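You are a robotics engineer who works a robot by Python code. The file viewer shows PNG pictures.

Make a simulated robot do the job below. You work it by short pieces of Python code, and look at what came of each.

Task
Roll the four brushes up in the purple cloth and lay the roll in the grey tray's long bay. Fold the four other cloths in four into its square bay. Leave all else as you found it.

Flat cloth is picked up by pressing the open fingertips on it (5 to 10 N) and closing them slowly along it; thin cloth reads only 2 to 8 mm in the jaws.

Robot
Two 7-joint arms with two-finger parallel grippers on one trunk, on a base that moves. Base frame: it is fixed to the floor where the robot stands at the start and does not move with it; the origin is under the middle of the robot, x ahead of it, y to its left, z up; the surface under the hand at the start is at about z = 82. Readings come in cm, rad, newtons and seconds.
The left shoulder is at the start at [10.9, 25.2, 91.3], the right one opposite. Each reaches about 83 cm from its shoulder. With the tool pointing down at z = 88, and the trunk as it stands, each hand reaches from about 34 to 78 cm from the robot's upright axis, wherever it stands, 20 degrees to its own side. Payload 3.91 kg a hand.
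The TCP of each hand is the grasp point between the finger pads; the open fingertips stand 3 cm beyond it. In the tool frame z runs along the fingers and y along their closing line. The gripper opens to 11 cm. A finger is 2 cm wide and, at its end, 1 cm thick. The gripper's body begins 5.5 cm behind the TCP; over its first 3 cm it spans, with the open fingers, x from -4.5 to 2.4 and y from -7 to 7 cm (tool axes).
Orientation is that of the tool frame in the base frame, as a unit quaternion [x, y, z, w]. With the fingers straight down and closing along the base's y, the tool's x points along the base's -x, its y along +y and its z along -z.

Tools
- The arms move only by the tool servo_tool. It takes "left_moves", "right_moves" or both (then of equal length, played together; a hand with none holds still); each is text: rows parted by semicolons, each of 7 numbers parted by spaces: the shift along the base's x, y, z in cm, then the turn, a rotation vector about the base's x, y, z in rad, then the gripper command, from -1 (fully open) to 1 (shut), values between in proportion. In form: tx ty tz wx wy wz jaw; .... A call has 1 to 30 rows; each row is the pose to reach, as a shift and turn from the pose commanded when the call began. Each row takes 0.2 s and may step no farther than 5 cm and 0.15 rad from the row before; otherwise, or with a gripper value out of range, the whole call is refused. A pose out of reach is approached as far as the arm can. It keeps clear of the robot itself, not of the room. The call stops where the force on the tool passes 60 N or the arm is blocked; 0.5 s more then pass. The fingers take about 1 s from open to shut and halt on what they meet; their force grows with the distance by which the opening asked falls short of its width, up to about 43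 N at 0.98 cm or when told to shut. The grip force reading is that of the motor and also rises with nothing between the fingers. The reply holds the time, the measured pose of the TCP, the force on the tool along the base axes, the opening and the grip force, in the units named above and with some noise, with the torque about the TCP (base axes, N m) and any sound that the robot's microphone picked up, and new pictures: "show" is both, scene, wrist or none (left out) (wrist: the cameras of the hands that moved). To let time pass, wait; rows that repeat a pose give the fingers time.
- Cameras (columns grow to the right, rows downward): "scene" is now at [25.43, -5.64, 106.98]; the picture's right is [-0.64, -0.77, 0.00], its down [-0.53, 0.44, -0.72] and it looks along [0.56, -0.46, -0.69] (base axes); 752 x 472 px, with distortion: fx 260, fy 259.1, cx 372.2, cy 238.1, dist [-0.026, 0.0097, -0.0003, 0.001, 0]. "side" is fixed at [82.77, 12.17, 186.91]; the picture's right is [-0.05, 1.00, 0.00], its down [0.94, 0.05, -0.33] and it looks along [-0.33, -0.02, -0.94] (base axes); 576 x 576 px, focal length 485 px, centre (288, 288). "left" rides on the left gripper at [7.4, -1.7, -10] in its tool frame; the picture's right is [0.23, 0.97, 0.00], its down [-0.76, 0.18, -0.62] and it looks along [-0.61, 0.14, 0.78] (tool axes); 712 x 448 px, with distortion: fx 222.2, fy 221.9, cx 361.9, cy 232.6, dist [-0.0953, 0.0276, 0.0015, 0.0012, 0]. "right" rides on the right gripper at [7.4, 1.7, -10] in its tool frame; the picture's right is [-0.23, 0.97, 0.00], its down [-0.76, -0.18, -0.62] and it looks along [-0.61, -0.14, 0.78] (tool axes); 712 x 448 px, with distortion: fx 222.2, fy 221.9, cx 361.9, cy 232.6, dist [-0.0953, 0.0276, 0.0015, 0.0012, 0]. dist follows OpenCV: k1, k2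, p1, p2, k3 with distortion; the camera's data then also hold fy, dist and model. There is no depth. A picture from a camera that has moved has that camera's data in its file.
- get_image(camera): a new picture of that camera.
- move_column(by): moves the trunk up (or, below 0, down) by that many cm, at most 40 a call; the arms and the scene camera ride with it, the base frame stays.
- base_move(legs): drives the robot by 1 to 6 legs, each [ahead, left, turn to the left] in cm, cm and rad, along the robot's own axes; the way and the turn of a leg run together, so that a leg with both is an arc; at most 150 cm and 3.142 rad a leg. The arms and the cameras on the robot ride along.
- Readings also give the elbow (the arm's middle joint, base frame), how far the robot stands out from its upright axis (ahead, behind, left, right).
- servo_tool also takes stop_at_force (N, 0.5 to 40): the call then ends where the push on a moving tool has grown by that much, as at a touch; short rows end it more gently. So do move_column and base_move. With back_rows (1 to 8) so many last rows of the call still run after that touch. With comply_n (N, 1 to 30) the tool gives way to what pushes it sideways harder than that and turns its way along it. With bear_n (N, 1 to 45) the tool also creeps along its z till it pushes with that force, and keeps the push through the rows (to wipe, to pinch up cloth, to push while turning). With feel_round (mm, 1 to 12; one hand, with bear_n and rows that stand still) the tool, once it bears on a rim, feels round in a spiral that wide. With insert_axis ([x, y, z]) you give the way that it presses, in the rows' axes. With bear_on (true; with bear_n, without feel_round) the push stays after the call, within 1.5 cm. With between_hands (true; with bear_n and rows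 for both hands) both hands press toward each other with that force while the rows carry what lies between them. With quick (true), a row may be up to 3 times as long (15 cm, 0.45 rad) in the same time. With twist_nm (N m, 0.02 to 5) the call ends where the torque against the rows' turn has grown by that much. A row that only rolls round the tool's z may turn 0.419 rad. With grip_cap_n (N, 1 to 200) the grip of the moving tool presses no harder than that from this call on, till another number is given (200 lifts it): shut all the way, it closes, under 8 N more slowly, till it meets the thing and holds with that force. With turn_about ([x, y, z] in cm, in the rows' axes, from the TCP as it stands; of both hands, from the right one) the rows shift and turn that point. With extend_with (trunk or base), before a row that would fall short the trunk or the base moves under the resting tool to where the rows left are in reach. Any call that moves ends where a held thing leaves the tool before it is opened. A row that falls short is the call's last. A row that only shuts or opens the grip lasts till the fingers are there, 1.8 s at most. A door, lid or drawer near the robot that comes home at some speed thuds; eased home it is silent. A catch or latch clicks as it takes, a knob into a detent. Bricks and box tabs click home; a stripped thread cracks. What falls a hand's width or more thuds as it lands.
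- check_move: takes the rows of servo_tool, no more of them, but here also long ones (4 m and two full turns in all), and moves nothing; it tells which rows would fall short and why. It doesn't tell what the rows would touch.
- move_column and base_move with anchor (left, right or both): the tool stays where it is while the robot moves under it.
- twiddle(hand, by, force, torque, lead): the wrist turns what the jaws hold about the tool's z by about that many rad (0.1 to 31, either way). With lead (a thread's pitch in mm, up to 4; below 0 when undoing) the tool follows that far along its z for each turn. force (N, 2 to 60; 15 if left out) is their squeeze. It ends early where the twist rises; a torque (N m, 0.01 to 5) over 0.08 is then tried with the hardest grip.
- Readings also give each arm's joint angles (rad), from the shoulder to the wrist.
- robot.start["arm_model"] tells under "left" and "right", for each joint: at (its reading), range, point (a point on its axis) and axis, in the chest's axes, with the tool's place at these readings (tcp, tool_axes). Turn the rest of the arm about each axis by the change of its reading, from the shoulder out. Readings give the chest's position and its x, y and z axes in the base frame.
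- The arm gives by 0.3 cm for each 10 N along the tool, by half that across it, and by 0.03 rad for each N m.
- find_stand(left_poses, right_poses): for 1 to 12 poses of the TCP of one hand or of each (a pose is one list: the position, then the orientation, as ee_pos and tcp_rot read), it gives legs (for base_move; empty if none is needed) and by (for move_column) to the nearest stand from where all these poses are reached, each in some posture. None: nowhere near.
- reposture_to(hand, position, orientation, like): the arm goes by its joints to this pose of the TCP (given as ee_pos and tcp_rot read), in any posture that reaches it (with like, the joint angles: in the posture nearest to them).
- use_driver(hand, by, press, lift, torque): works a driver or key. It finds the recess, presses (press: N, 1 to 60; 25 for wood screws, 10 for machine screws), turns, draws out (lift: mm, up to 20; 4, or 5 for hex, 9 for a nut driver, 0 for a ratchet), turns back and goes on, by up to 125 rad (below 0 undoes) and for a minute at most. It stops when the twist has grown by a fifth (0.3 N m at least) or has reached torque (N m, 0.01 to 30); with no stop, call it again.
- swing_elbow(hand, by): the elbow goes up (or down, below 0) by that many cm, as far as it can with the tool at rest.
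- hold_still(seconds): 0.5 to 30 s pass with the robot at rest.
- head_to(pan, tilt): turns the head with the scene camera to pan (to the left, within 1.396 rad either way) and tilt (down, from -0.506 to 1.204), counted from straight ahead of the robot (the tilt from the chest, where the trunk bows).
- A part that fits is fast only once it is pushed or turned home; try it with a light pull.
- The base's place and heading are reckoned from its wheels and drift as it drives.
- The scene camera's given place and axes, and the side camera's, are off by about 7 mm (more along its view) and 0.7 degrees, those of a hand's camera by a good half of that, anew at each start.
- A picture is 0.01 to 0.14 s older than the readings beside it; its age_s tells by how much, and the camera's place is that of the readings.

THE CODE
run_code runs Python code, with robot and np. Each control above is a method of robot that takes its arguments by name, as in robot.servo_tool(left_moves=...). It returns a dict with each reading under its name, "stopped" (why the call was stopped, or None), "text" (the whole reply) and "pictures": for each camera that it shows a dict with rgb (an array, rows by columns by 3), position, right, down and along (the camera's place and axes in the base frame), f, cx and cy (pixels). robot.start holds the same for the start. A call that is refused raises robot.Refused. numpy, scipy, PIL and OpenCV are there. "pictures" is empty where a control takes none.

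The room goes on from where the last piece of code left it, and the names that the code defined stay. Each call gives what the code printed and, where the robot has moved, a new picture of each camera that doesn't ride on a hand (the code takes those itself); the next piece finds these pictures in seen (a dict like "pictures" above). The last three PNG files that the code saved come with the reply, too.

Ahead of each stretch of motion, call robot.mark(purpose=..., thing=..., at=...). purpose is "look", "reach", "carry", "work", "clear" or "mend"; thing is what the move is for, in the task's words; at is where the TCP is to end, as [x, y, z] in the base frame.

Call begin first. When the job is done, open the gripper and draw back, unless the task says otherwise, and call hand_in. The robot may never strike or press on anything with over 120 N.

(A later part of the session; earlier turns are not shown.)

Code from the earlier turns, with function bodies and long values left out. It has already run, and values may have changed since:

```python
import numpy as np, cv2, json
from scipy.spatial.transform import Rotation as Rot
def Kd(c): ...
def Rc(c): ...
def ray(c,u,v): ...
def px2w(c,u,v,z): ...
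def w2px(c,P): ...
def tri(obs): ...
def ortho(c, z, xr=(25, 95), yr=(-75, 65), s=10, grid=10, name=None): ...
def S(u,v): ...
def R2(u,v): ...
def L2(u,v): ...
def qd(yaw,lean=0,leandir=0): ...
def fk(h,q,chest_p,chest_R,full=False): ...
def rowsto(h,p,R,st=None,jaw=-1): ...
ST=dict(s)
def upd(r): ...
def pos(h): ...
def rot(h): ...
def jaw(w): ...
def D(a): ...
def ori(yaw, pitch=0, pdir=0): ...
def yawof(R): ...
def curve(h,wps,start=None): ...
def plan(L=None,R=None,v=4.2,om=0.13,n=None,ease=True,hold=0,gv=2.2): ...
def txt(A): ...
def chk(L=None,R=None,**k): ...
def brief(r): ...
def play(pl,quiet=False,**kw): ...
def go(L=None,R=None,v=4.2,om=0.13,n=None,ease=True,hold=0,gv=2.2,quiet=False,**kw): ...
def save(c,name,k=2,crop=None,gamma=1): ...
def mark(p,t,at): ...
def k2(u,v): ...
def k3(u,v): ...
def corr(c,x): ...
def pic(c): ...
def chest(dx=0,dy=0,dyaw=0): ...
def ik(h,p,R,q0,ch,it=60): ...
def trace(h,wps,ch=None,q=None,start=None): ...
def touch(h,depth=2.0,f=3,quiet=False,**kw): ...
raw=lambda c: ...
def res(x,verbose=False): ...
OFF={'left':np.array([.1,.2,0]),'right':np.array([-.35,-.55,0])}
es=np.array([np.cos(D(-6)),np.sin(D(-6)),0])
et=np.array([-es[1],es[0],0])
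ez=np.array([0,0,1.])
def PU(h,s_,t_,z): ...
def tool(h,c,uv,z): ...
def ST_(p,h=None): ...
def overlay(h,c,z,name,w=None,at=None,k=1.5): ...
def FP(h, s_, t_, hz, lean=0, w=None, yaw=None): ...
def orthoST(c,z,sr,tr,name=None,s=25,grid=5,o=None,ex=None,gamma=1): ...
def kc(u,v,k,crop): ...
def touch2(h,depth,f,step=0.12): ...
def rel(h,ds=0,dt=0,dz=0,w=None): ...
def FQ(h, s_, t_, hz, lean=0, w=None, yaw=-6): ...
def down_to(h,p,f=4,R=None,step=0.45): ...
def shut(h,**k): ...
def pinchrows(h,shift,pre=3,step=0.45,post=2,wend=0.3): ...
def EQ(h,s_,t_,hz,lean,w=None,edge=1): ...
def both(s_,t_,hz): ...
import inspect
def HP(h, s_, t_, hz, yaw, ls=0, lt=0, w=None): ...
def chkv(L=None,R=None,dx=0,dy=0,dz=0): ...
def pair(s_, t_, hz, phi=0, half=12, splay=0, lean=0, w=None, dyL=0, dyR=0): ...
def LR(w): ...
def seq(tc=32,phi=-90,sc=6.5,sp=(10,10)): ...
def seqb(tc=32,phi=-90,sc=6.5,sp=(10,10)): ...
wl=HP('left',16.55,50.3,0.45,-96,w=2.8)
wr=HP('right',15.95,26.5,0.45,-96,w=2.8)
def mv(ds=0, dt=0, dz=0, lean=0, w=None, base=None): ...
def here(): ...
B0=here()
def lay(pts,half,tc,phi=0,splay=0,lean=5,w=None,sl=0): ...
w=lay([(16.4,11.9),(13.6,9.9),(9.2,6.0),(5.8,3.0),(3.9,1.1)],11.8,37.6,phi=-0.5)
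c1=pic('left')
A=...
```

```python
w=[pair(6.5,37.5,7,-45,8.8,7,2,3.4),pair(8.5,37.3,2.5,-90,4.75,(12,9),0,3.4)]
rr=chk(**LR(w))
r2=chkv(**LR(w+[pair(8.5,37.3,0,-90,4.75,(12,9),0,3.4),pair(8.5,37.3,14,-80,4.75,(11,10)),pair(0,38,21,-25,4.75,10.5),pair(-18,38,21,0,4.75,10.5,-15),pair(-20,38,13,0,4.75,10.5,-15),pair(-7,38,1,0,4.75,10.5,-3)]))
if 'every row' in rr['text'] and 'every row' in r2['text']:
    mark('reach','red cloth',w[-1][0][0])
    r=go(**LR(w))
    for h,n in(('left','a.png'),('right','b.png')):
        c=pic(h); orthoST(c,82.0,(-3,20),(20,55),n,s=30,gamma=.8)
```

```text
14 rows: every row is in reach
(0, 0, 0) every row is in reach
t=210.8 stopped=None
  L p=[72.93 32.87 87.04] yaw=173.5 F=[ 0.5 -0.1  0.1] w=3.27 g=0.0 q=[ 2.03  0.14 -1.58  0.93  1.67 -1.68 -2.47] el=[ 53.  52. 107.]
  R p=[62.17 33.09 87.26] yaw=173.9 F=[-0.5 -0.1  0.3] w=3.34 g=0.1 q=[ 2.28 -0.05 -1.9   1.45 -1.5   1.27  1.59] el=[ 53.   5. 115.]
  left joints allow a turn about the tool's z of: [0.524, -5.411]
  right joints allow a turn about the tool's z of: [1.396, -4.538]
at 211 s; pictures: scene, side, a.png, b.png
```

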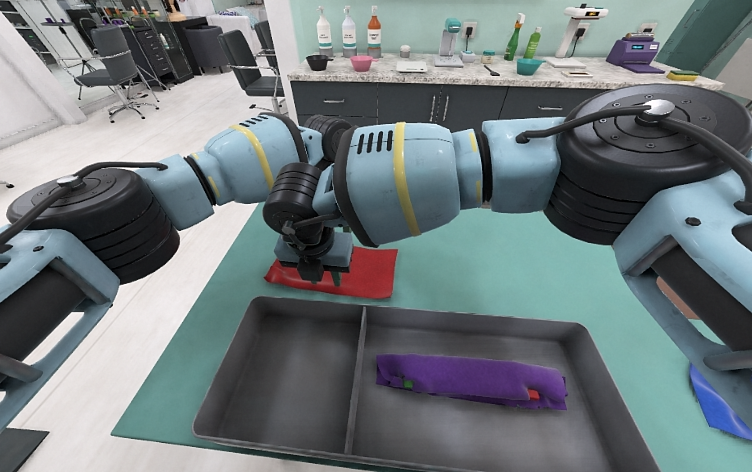

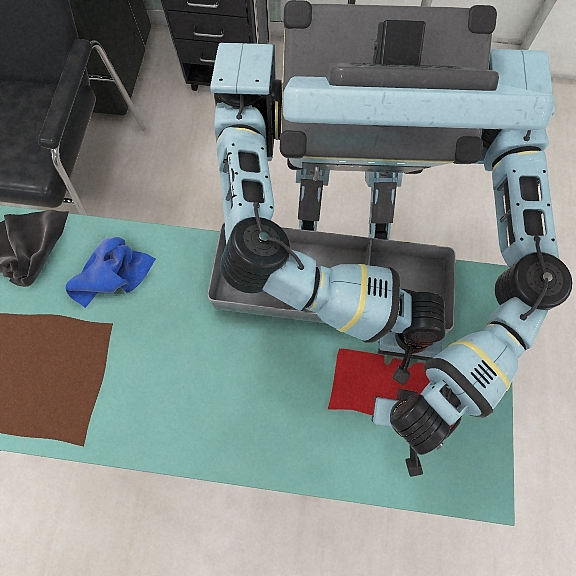

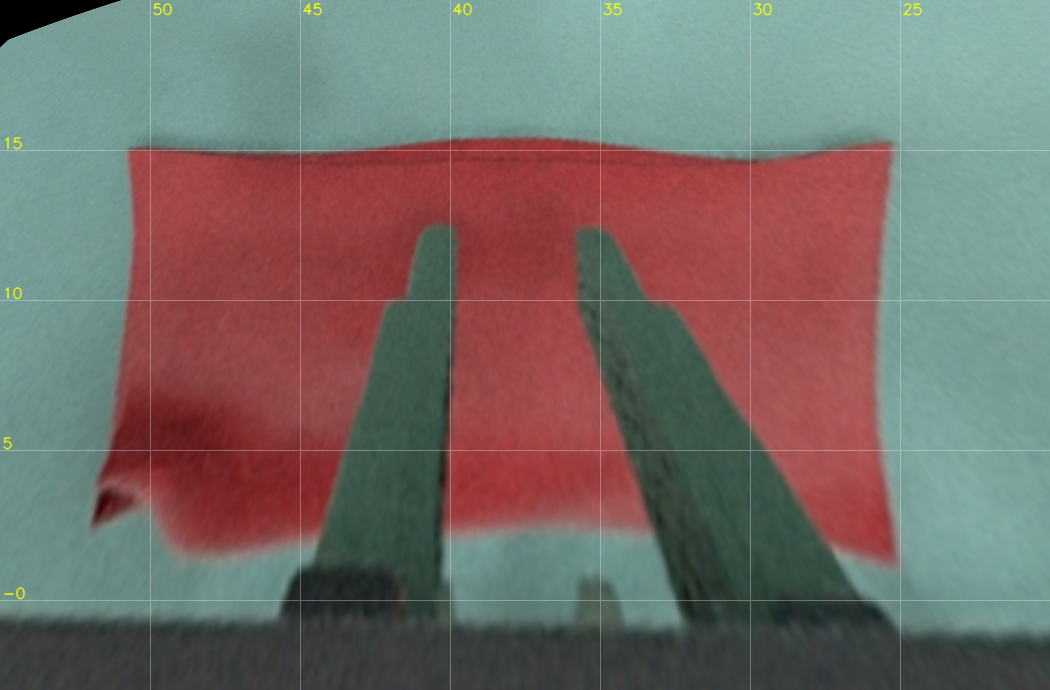

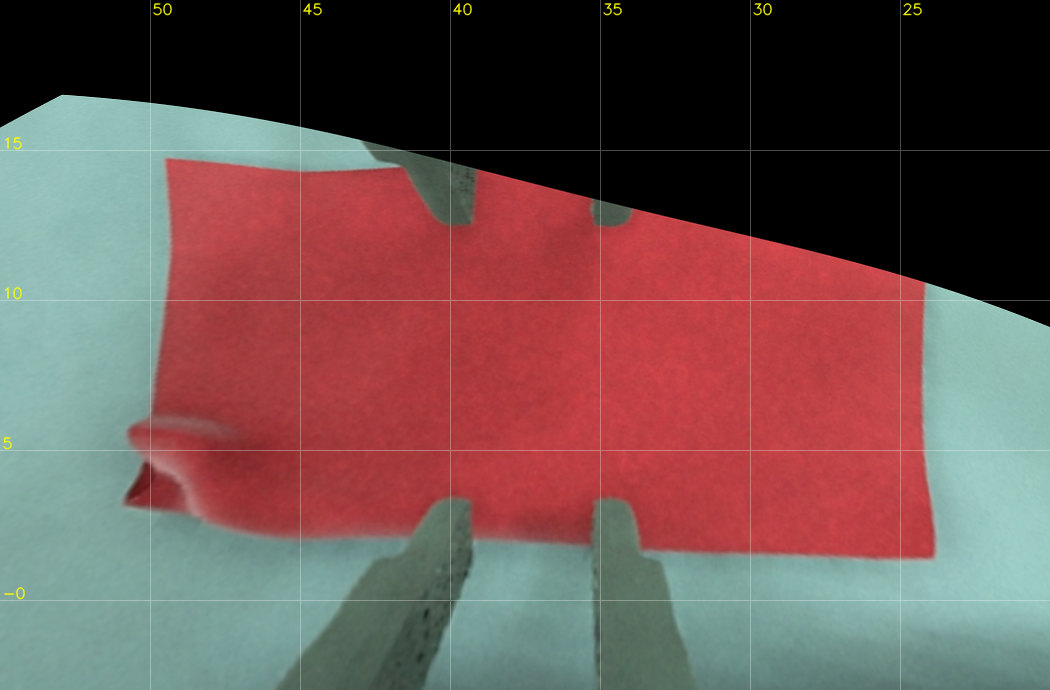

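```python
w=[pair(8.55,37.3,0.65,-90,4.72,(12,9),0,3.4)]
mark('reach','red cloth',w[-1][0][0])
go(**LR(w),v=1.6,quiet=True)
mark('work','red cloth',w[-1][0][0])
r=play({h:pinchrows(h,[0,0,0]) for h in('left','right')},bear_n=7)
save(pic('left'),'a.png',k=3,crop=(200,60,520,320),gamma=.8); save(pic('right'),'b.png',k=3,crop=(200,20,520,280))
print([ST_(pos(h)+rot(h).apply([0,0,3]),h) for h in('left','right')])
```

```text
t=215.4 stopped=None
  L p=[72.86 32.96 84.94] yaw=174.3 F=[ 0.2 -0.5  7.8] w=0.42 g=25.7 q=[ 2.    0.14 -1.58  0.93  1.63 -1.64 -2.46] el=[ 53.  52. 106.]
  R p=[62.19 32.95 84.99] yaw=173.8 F=[ 0.2 -0.1  7.6] w=0.00 g=33.4 q=[ 2.25 -0.06 -1.94  1.45 -1.53  1.22  1.61] el=[ 53.   5. 114.]
  left_mean force: [0.4, 0.1, 6.25]
  right_mean force: [-0.62, -0.78, 6.16]
  left joints allow a turn about the tool's z of: [0.524, -5.411]
  right joints allow a turn about the tool's z of: [1.396, -4.538]
[array([13.16, 37.3 , 82.  ]), array([ 3.87, 37.24, 82.03])]
at 215 s; pictures: scene, side, a.png, b.png
```

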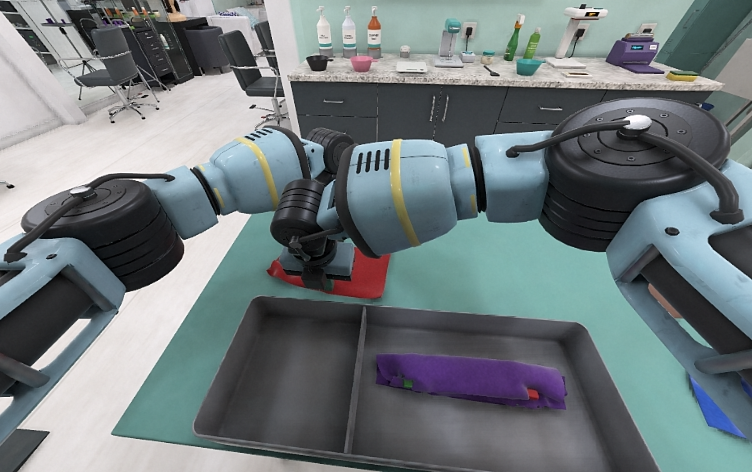

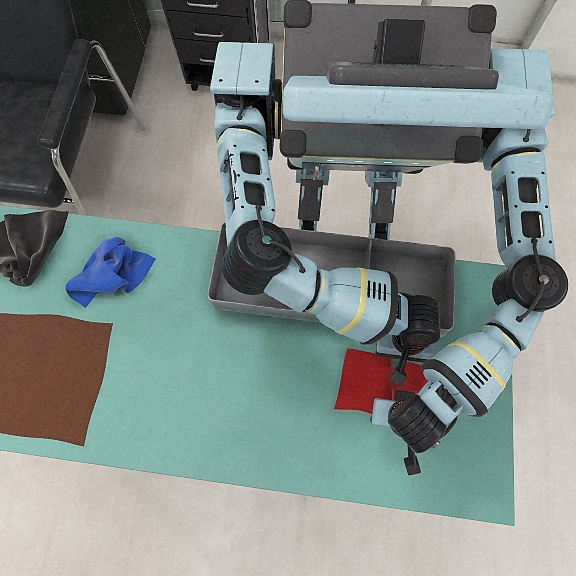

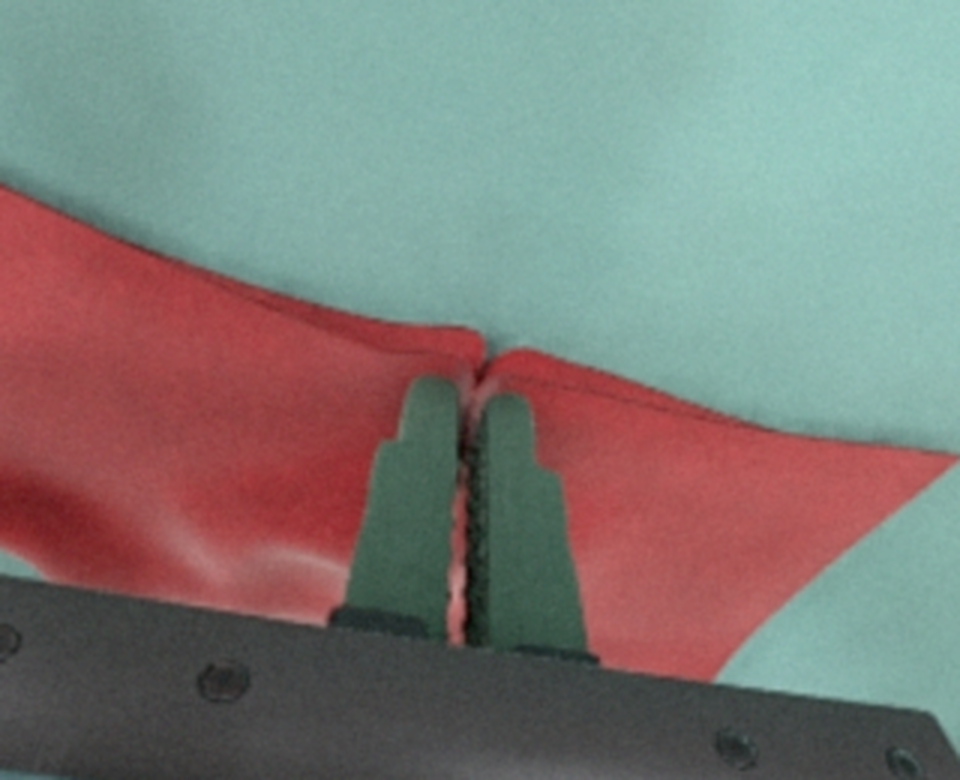

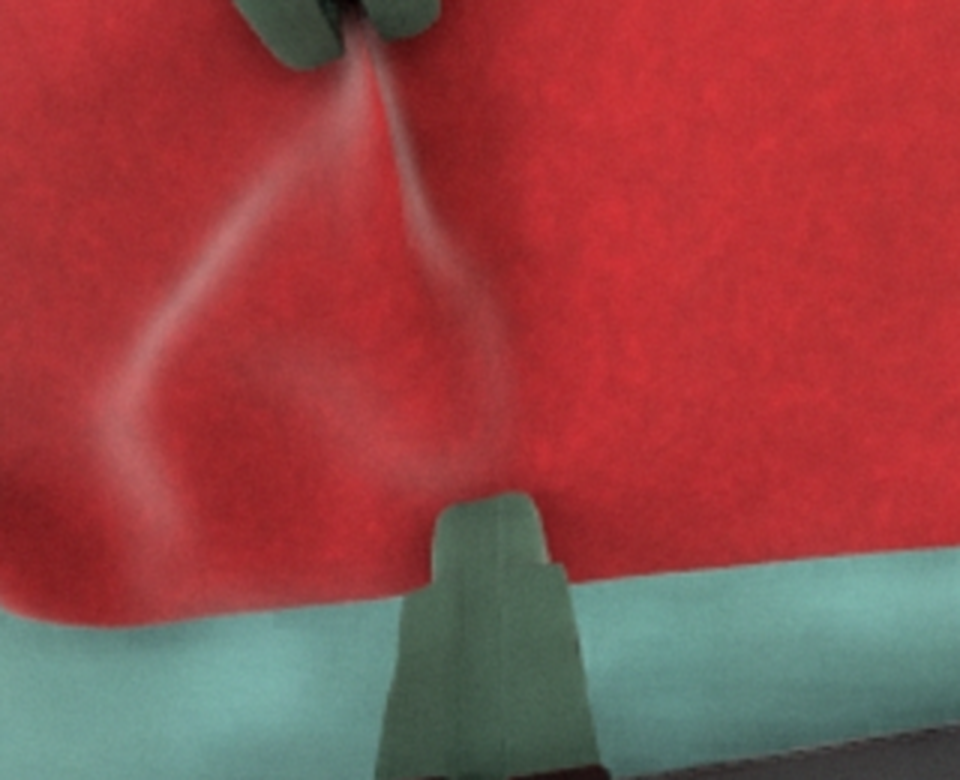

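```python
for h,n in(('left','a.png'),('right','b.png')):
    c=pic(h); orthoST(c,82.0,(-3,20),(20,55),n,s=30,gamma=.8)
print(rot('right').apply([0,1,0]),rot('left').apply([0,1,0]),ST['right_torque'],ST['left_torque'])
save(pic('right'),'c.png',k=2)
```

```text
[-0.11 -0.99 -0.01] [-0.1  -0.99 -0.  ] [0.01, -0.03, 0.01] [-0.03, -0.06, -0.01]
at 215 s; pictures: a.png, b.png, c.png
```

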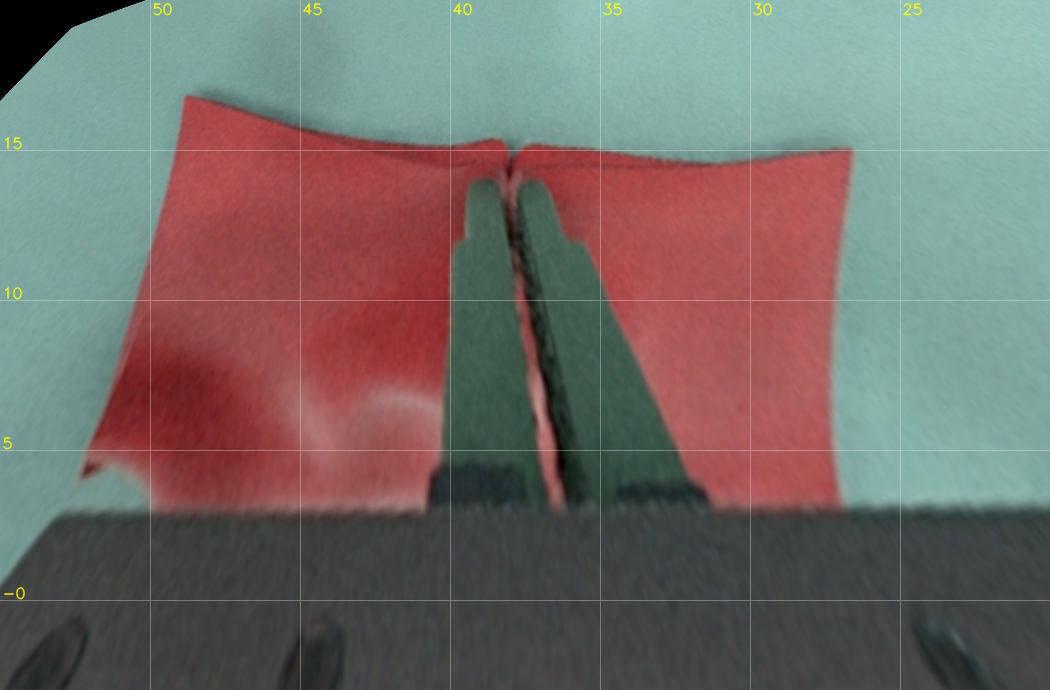

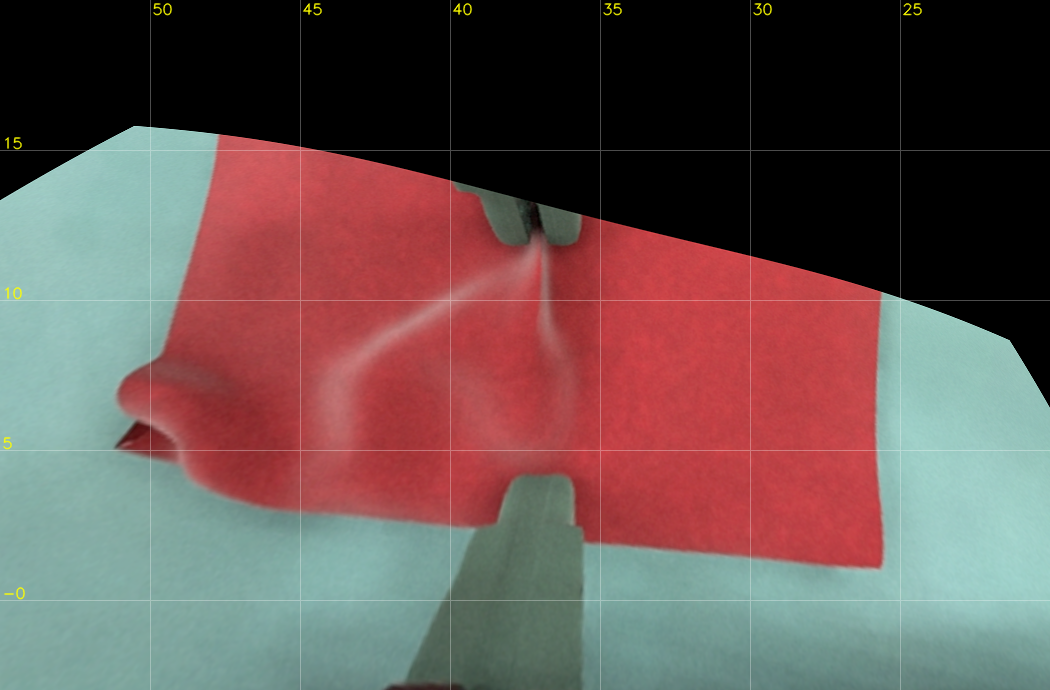

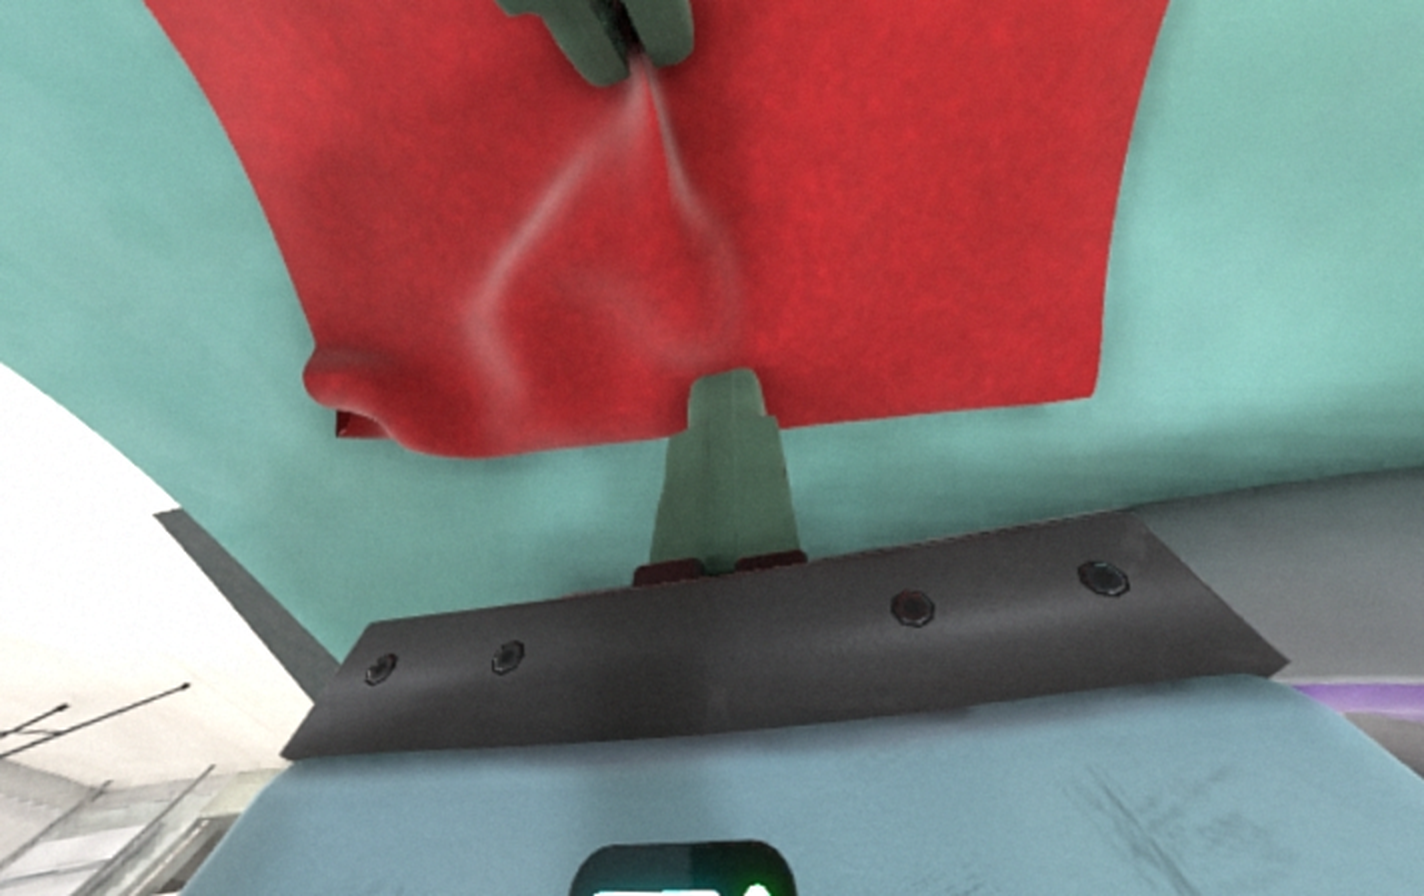

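```python
pr=lambda hz,w,sp=11:pair(4.6+4.3,38.95,hz,-90,4.3,(12,sp),0,w)[1]
for sp in (9,11,13):
    chkv(R=[pr(1.5,4.4,sp),pr(0,4.4,sp)])
```

```text
(0, 0, 0) every row is in reach
(0, 0, 0) every row is in reach
(0, 0, 0) every row is in reach
at 215 s; pictures: scene, side
```

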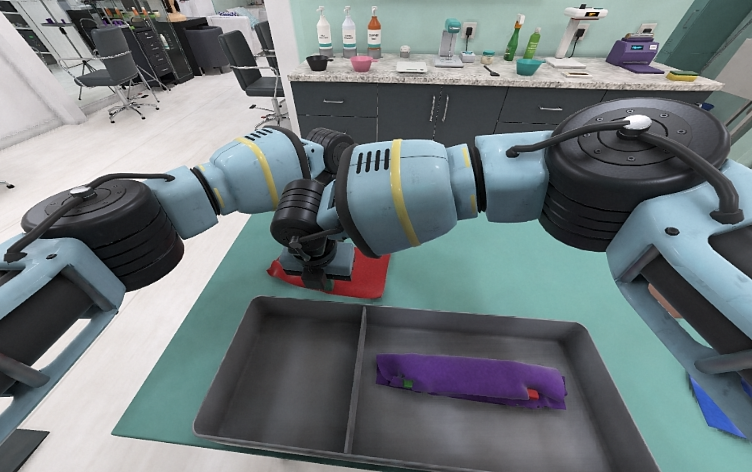

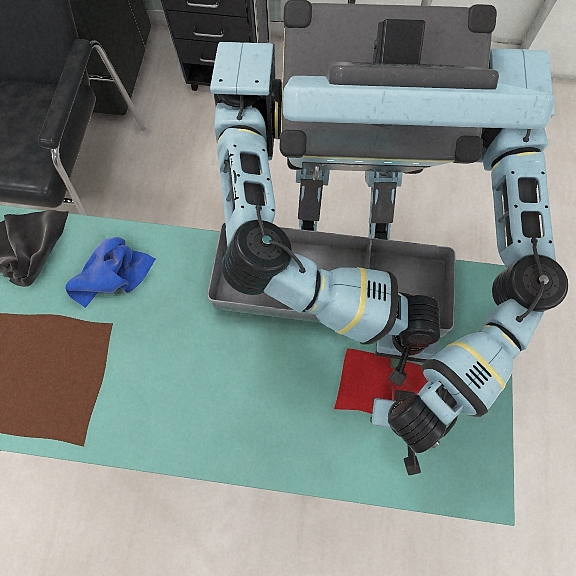

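```python
best=None
for sp in (9,7,5,3,1):
    if 'every row' in chkv(R=[pr(1.5,4.2,sp),pr(0,4.2,sp)])['text']: best=sp
    else: break
sp=min(best+2,9); print('use',sp)
mark('mend','red cloth',pr(0.5,4.2,sp)[0])
go(R=[(pos('right')+[0,0,1.3],None,0),pr(1.8,4.2,sp),pr(0.6,4.2,sp)],v=1.5,gv=1.5,quiet=True)
r=play({'right':np.array([rel('right')]*4)},bear_n=8)
print(ST['right_torque'])
orthoST(pic('right'),82.0,(-3,20),(20,55),'a.png',s=30,gamma=.8)
```

```text
(0, 0, 0) every row is in reach
(0, 0, 0) right hand would fall short: row 1, 2 (row 1: the arm would meet the other arm; short by 0.4 cm and 0.0 rad; the last pose is in reach with the trunk moved by 5.0 cm; with extend_with the robot looks for a place from which the rows are in reach)
use 9
t=217.9 stopped=None
  L p=[72.86 32.95 84.94] yaw=174.3 F=[ 0.7 -0.3  7.6] w=0.42 g=25.8 q=[ 2.    0.14 -1.58  0.93  1.63 -1.64 -2.46] el=[ 53.  52. 106.]
  R p=[63.15 34.56 85.03] yaw=174.2 F=[-1.9  0.   7.9] w=4.18 g=0.1 q=[ 2.23 -0.12 -1.93  1.34 -1.51  1.24  1.55] el=[ 52.   7. 113.]
  left_mean force: [0.39, -0.46, 7.47]
  right_mean force: [-1.59, -0.07, 5.76]
  right joints allow a turn about the tool's z of: [1.396, -0.175]
[-0.17, 0.06, -0.02]
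at 218 s; pictures: scene, side, a.png
```

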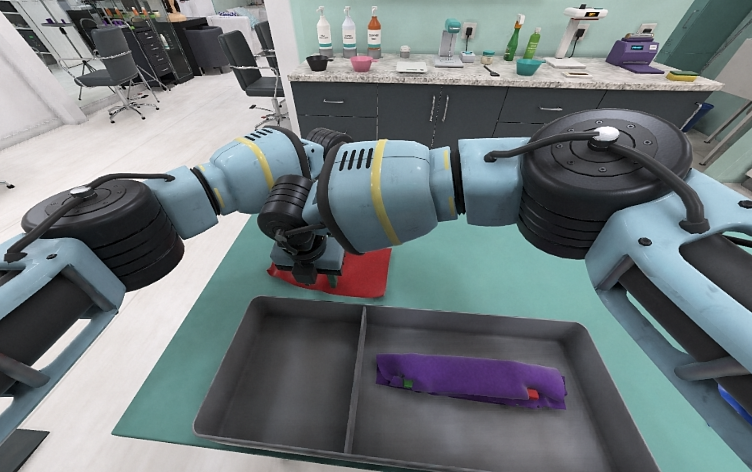

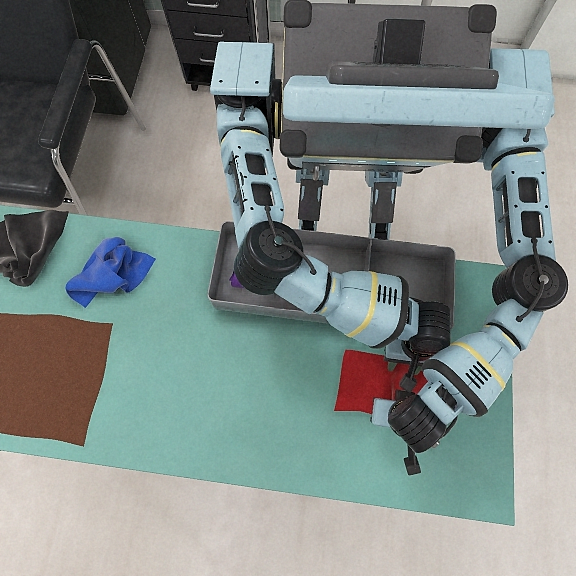

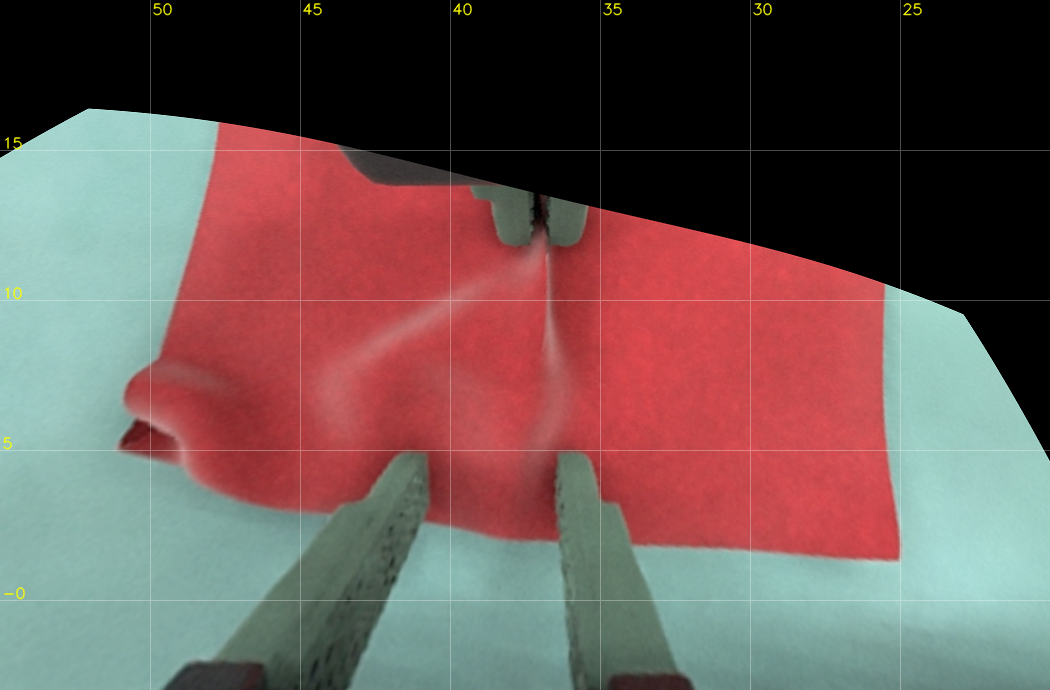

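```python
print(rot('right').apply([0,1,0]).round(4).tolist())
A=pinchrows('right',[0,0,0],pre=2); A[:,3:6]=-0.011*es
r=play({'right':A},bear_n=8)
print(ST['right_torque'])
orthoST(pic('right'),82.0,(-3,20),(20,55),'a.png',s=30,gamma=.8)
```

```text
[-0.1025, -0.9947, 0.004]
t=226.9 stopped=None
  L p=[72.85 32.95 84.94] yaw=174.3 F=[ 0.  -0.2  7.4] w=0.42 g=25.5 q=[ 2.    0.14 -1.58  0.93  1.63 -1.65 -2.46] el=[ 53.  52. 106.]
  R p=[63.27 34.63 85.05] yaw=174.1 F=[-0.3 -1.4  7.8] w=0.65 g=23.5 q=[ 2.23 -0.13 -1.93  1.32 -1.51  1.25  1.55] el=[ 52.   7. 113.]
  left_mean force: [0.36, -0.38, 7.52]
  right_mean force: [-0.48, -0.94, 8.02]
  right joints allow a turn about the tool's z of: [0.0, -0.175]
[-0.01, -0.04, 0.0]
at 227 s; pictures: scene, side, a.png
```

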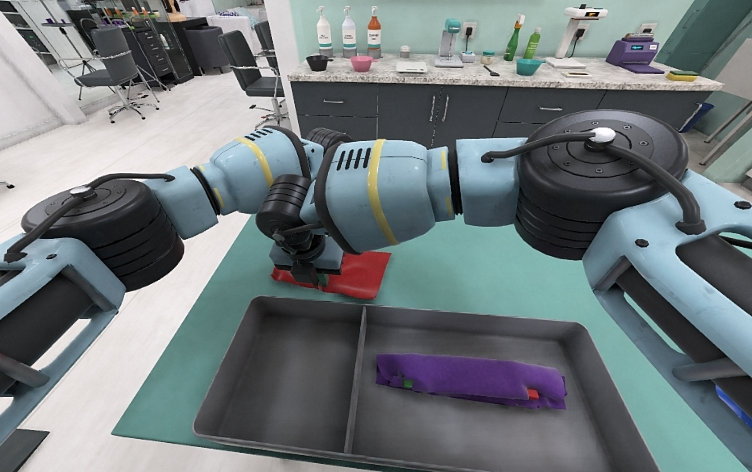

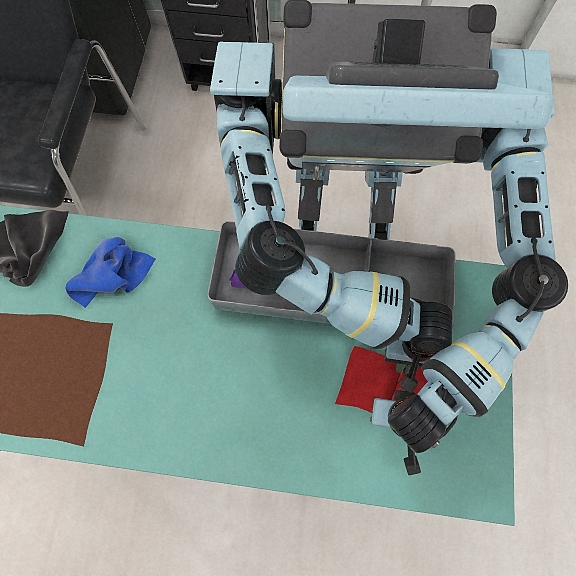

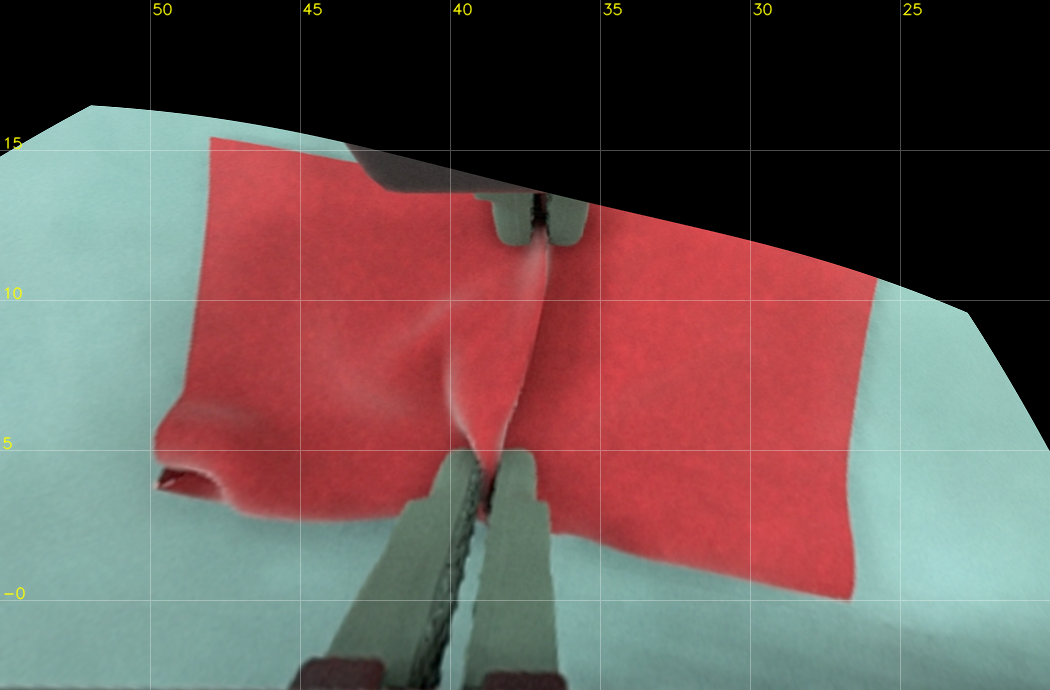

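```python
print([ST_(pos(h)+rot(h).apply([0,0,3]),h) for h in('left','right')])
hf=4.3; sp=(12,11)
w=[pair(8.9,38.0,5,-92,hf,sp),pair(8.5,38,13.5,-76,hf,sp),pair(3,38,20,-40,hf,sp),pair(-8,38,21,-10,hf,sp,-7),pair(-17.5,38,20,0,hf,sp,-14),pair(-19.5,38,15,0,hf,sp,-14)]
rr=chk(**LR(w),v=3.2); r2=chkv(**LR(w+[pair(-18.5,38,12,0,hf,sp,-14),pair(-8,38,1.5,0,hf,sp,-3)]))
if 'every row' in rr['text'] and 'every row' in r2['text']:
    mark('carry','red cloth',w[-1][0][0])
    r=go(**LR(w),v=3.2)
    save(pic('left'),'a.png',k=2,gamma=.7); save(pic('right'),'b.png',k=2,gamma=.8); save(pic('scene'),'c.png',k=3,crop=(130,200,460,472),gamma=.8)
```

```text
[array([13.15, 37.29, 82.  ]), array([ 4.76, 38.97, 82.09])]
20 rows: every row is in reach
(0, 0, 0) every row is in reach
t=231.3 stopped=None
  L p=[41.1  41.84 99.16] yaw=-93.1 F=[-0.4 -7.1  1.2] w=0.42 g=24.2 q=[ 2.27  0.96 -1.46  2.44  2.1  -1.48 -0.16] el=[ 41.  76. 114.]
  R p=[39.59 31.32 99.28] yaw=-98.2 F=[ 0.6  7.9 -0.6] w=0.34 g=26.1 q=[ 2.31  0.16 -1.5   2.1  -1.2   1.27  0.47] el=[ 52.  -2. 117.]
  left joints allow a turn about the tool's z of: [2.967, -3.316]
  right joints allow a turn about the tool's z of: [2.967, -1.396]
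at 232 s; pictures: scene, side, a.png, b.png, c.png
```

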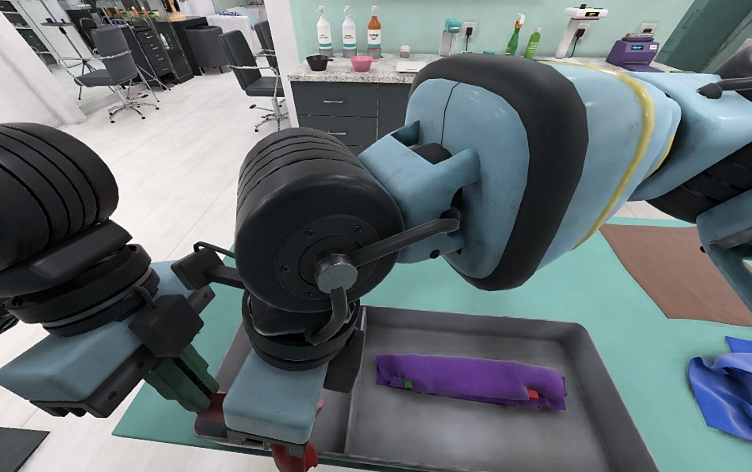

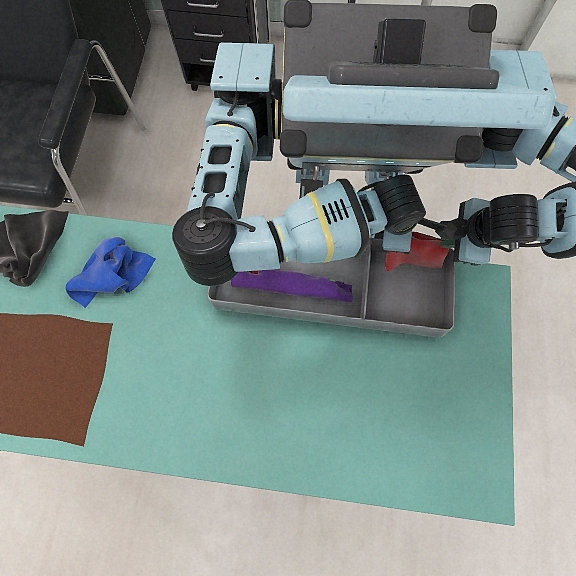

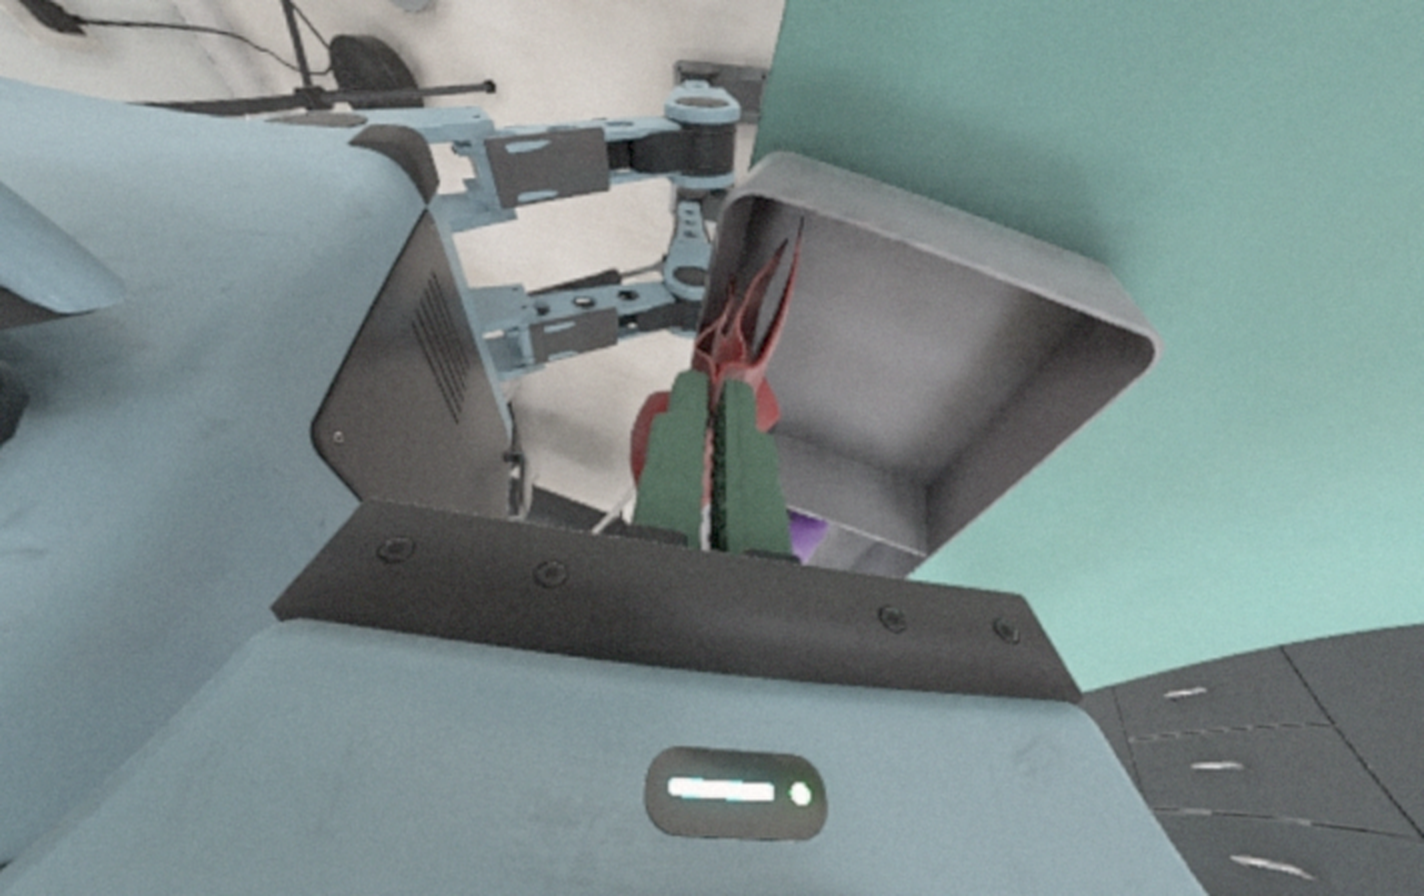

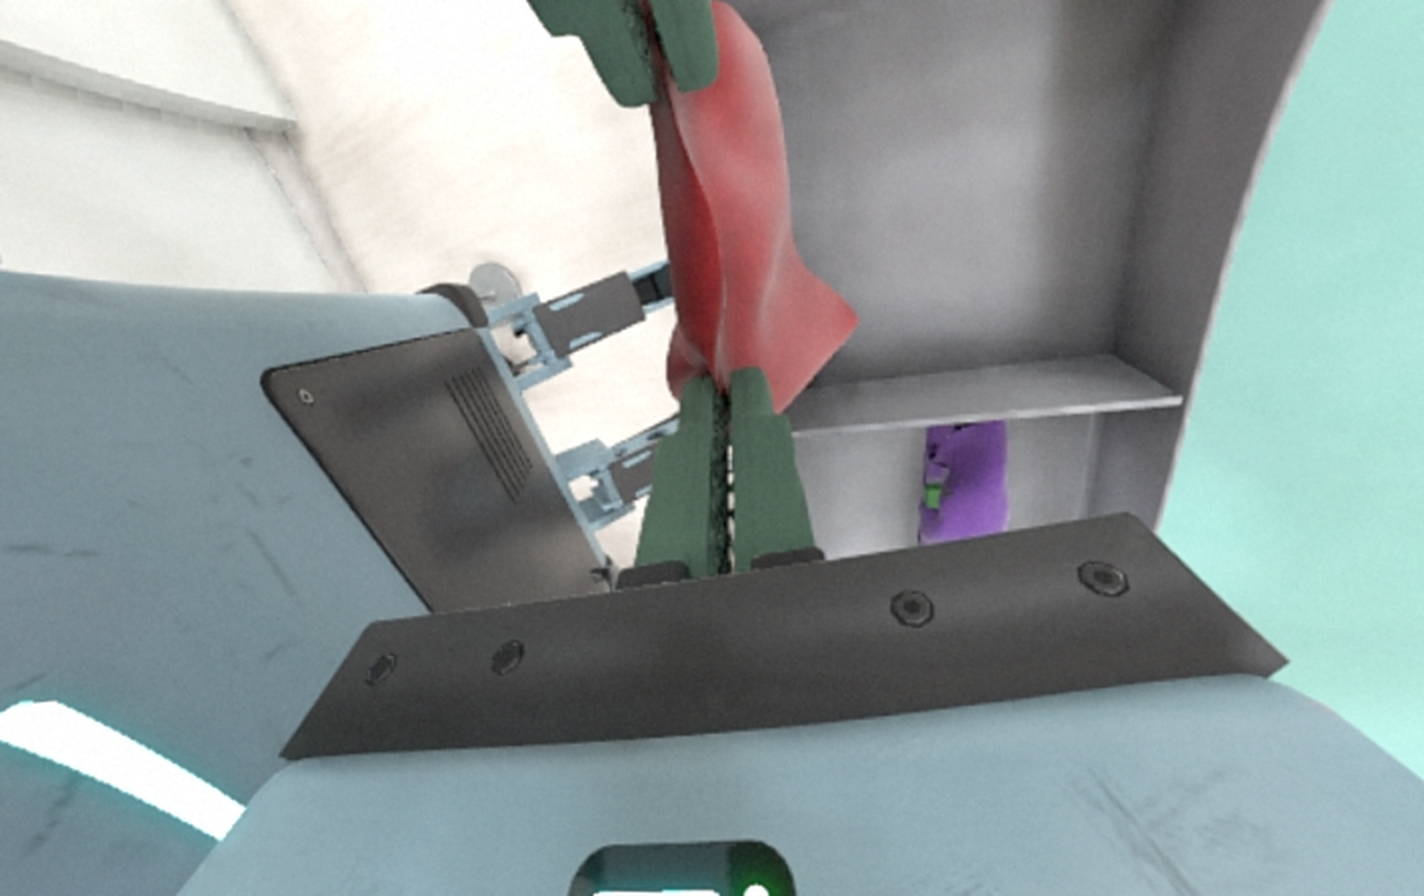

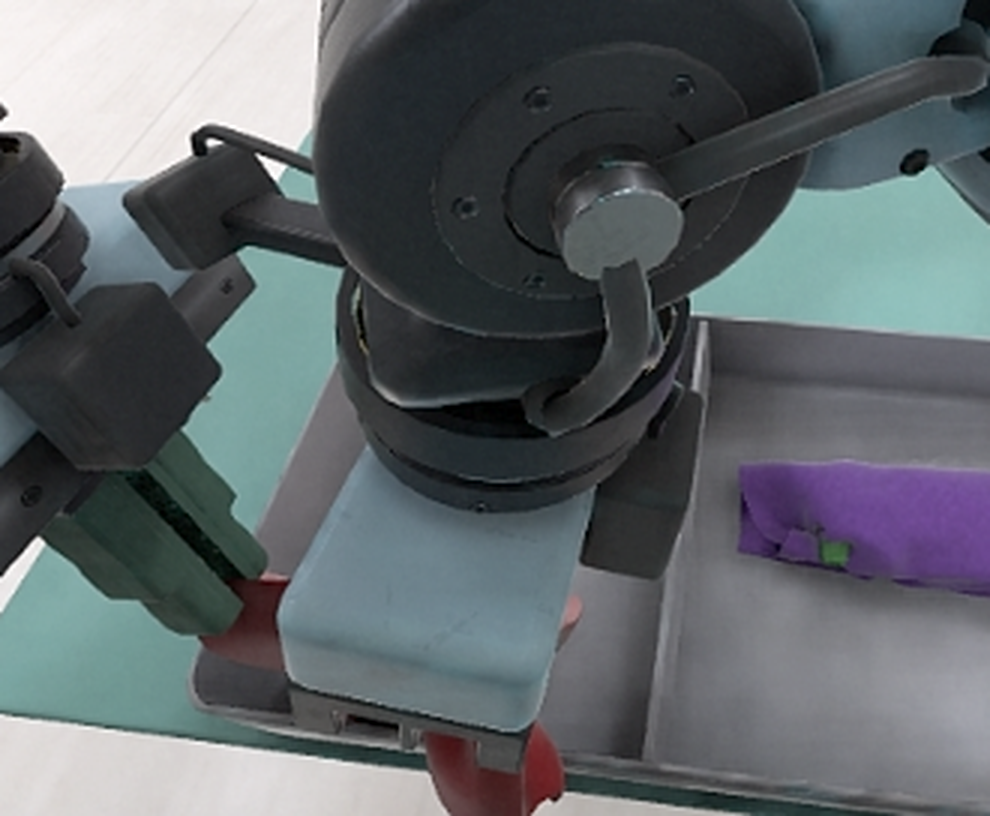

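```python
cd=pic('side'); cr=pic('right'); cl=pic('left'); cs=pic('scene')
save(cd,'a.png',k=8,crop=(350,210,480,345),gamma=.7); save(cl,'b.png',k=6,crop=(290,80,440,260),gamma=.6)
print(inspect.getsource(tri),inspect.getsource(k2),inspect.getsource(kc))
print(ST_(tri([(cr,*k2(858,320)),(cd,389,271)])[0] if isinstance(tri([(cr,*k2(858,320)),(cd,389,271)]),tuple) else tri([(cr,*k2(858,320)),(cd,389,271)])))
orthoST(cs,88.6,(-30,2),(20,55),'c.png',s=25,gamma=.8)
```

```text
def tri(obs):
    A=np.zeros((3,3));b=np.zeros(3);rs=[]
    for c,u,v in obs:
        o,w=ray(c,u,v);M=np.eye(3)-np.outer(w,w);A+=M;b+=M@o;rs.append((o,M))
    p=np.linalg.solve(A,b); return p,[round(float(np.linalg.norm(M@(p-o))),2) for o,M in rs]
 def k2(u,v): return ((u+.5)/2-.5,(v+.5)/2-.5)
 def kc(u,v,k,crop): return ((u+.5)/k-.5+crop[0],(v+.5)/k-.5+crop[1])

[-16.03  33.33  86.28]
at 232 s; pictures: a.png, b.png, c.png
```

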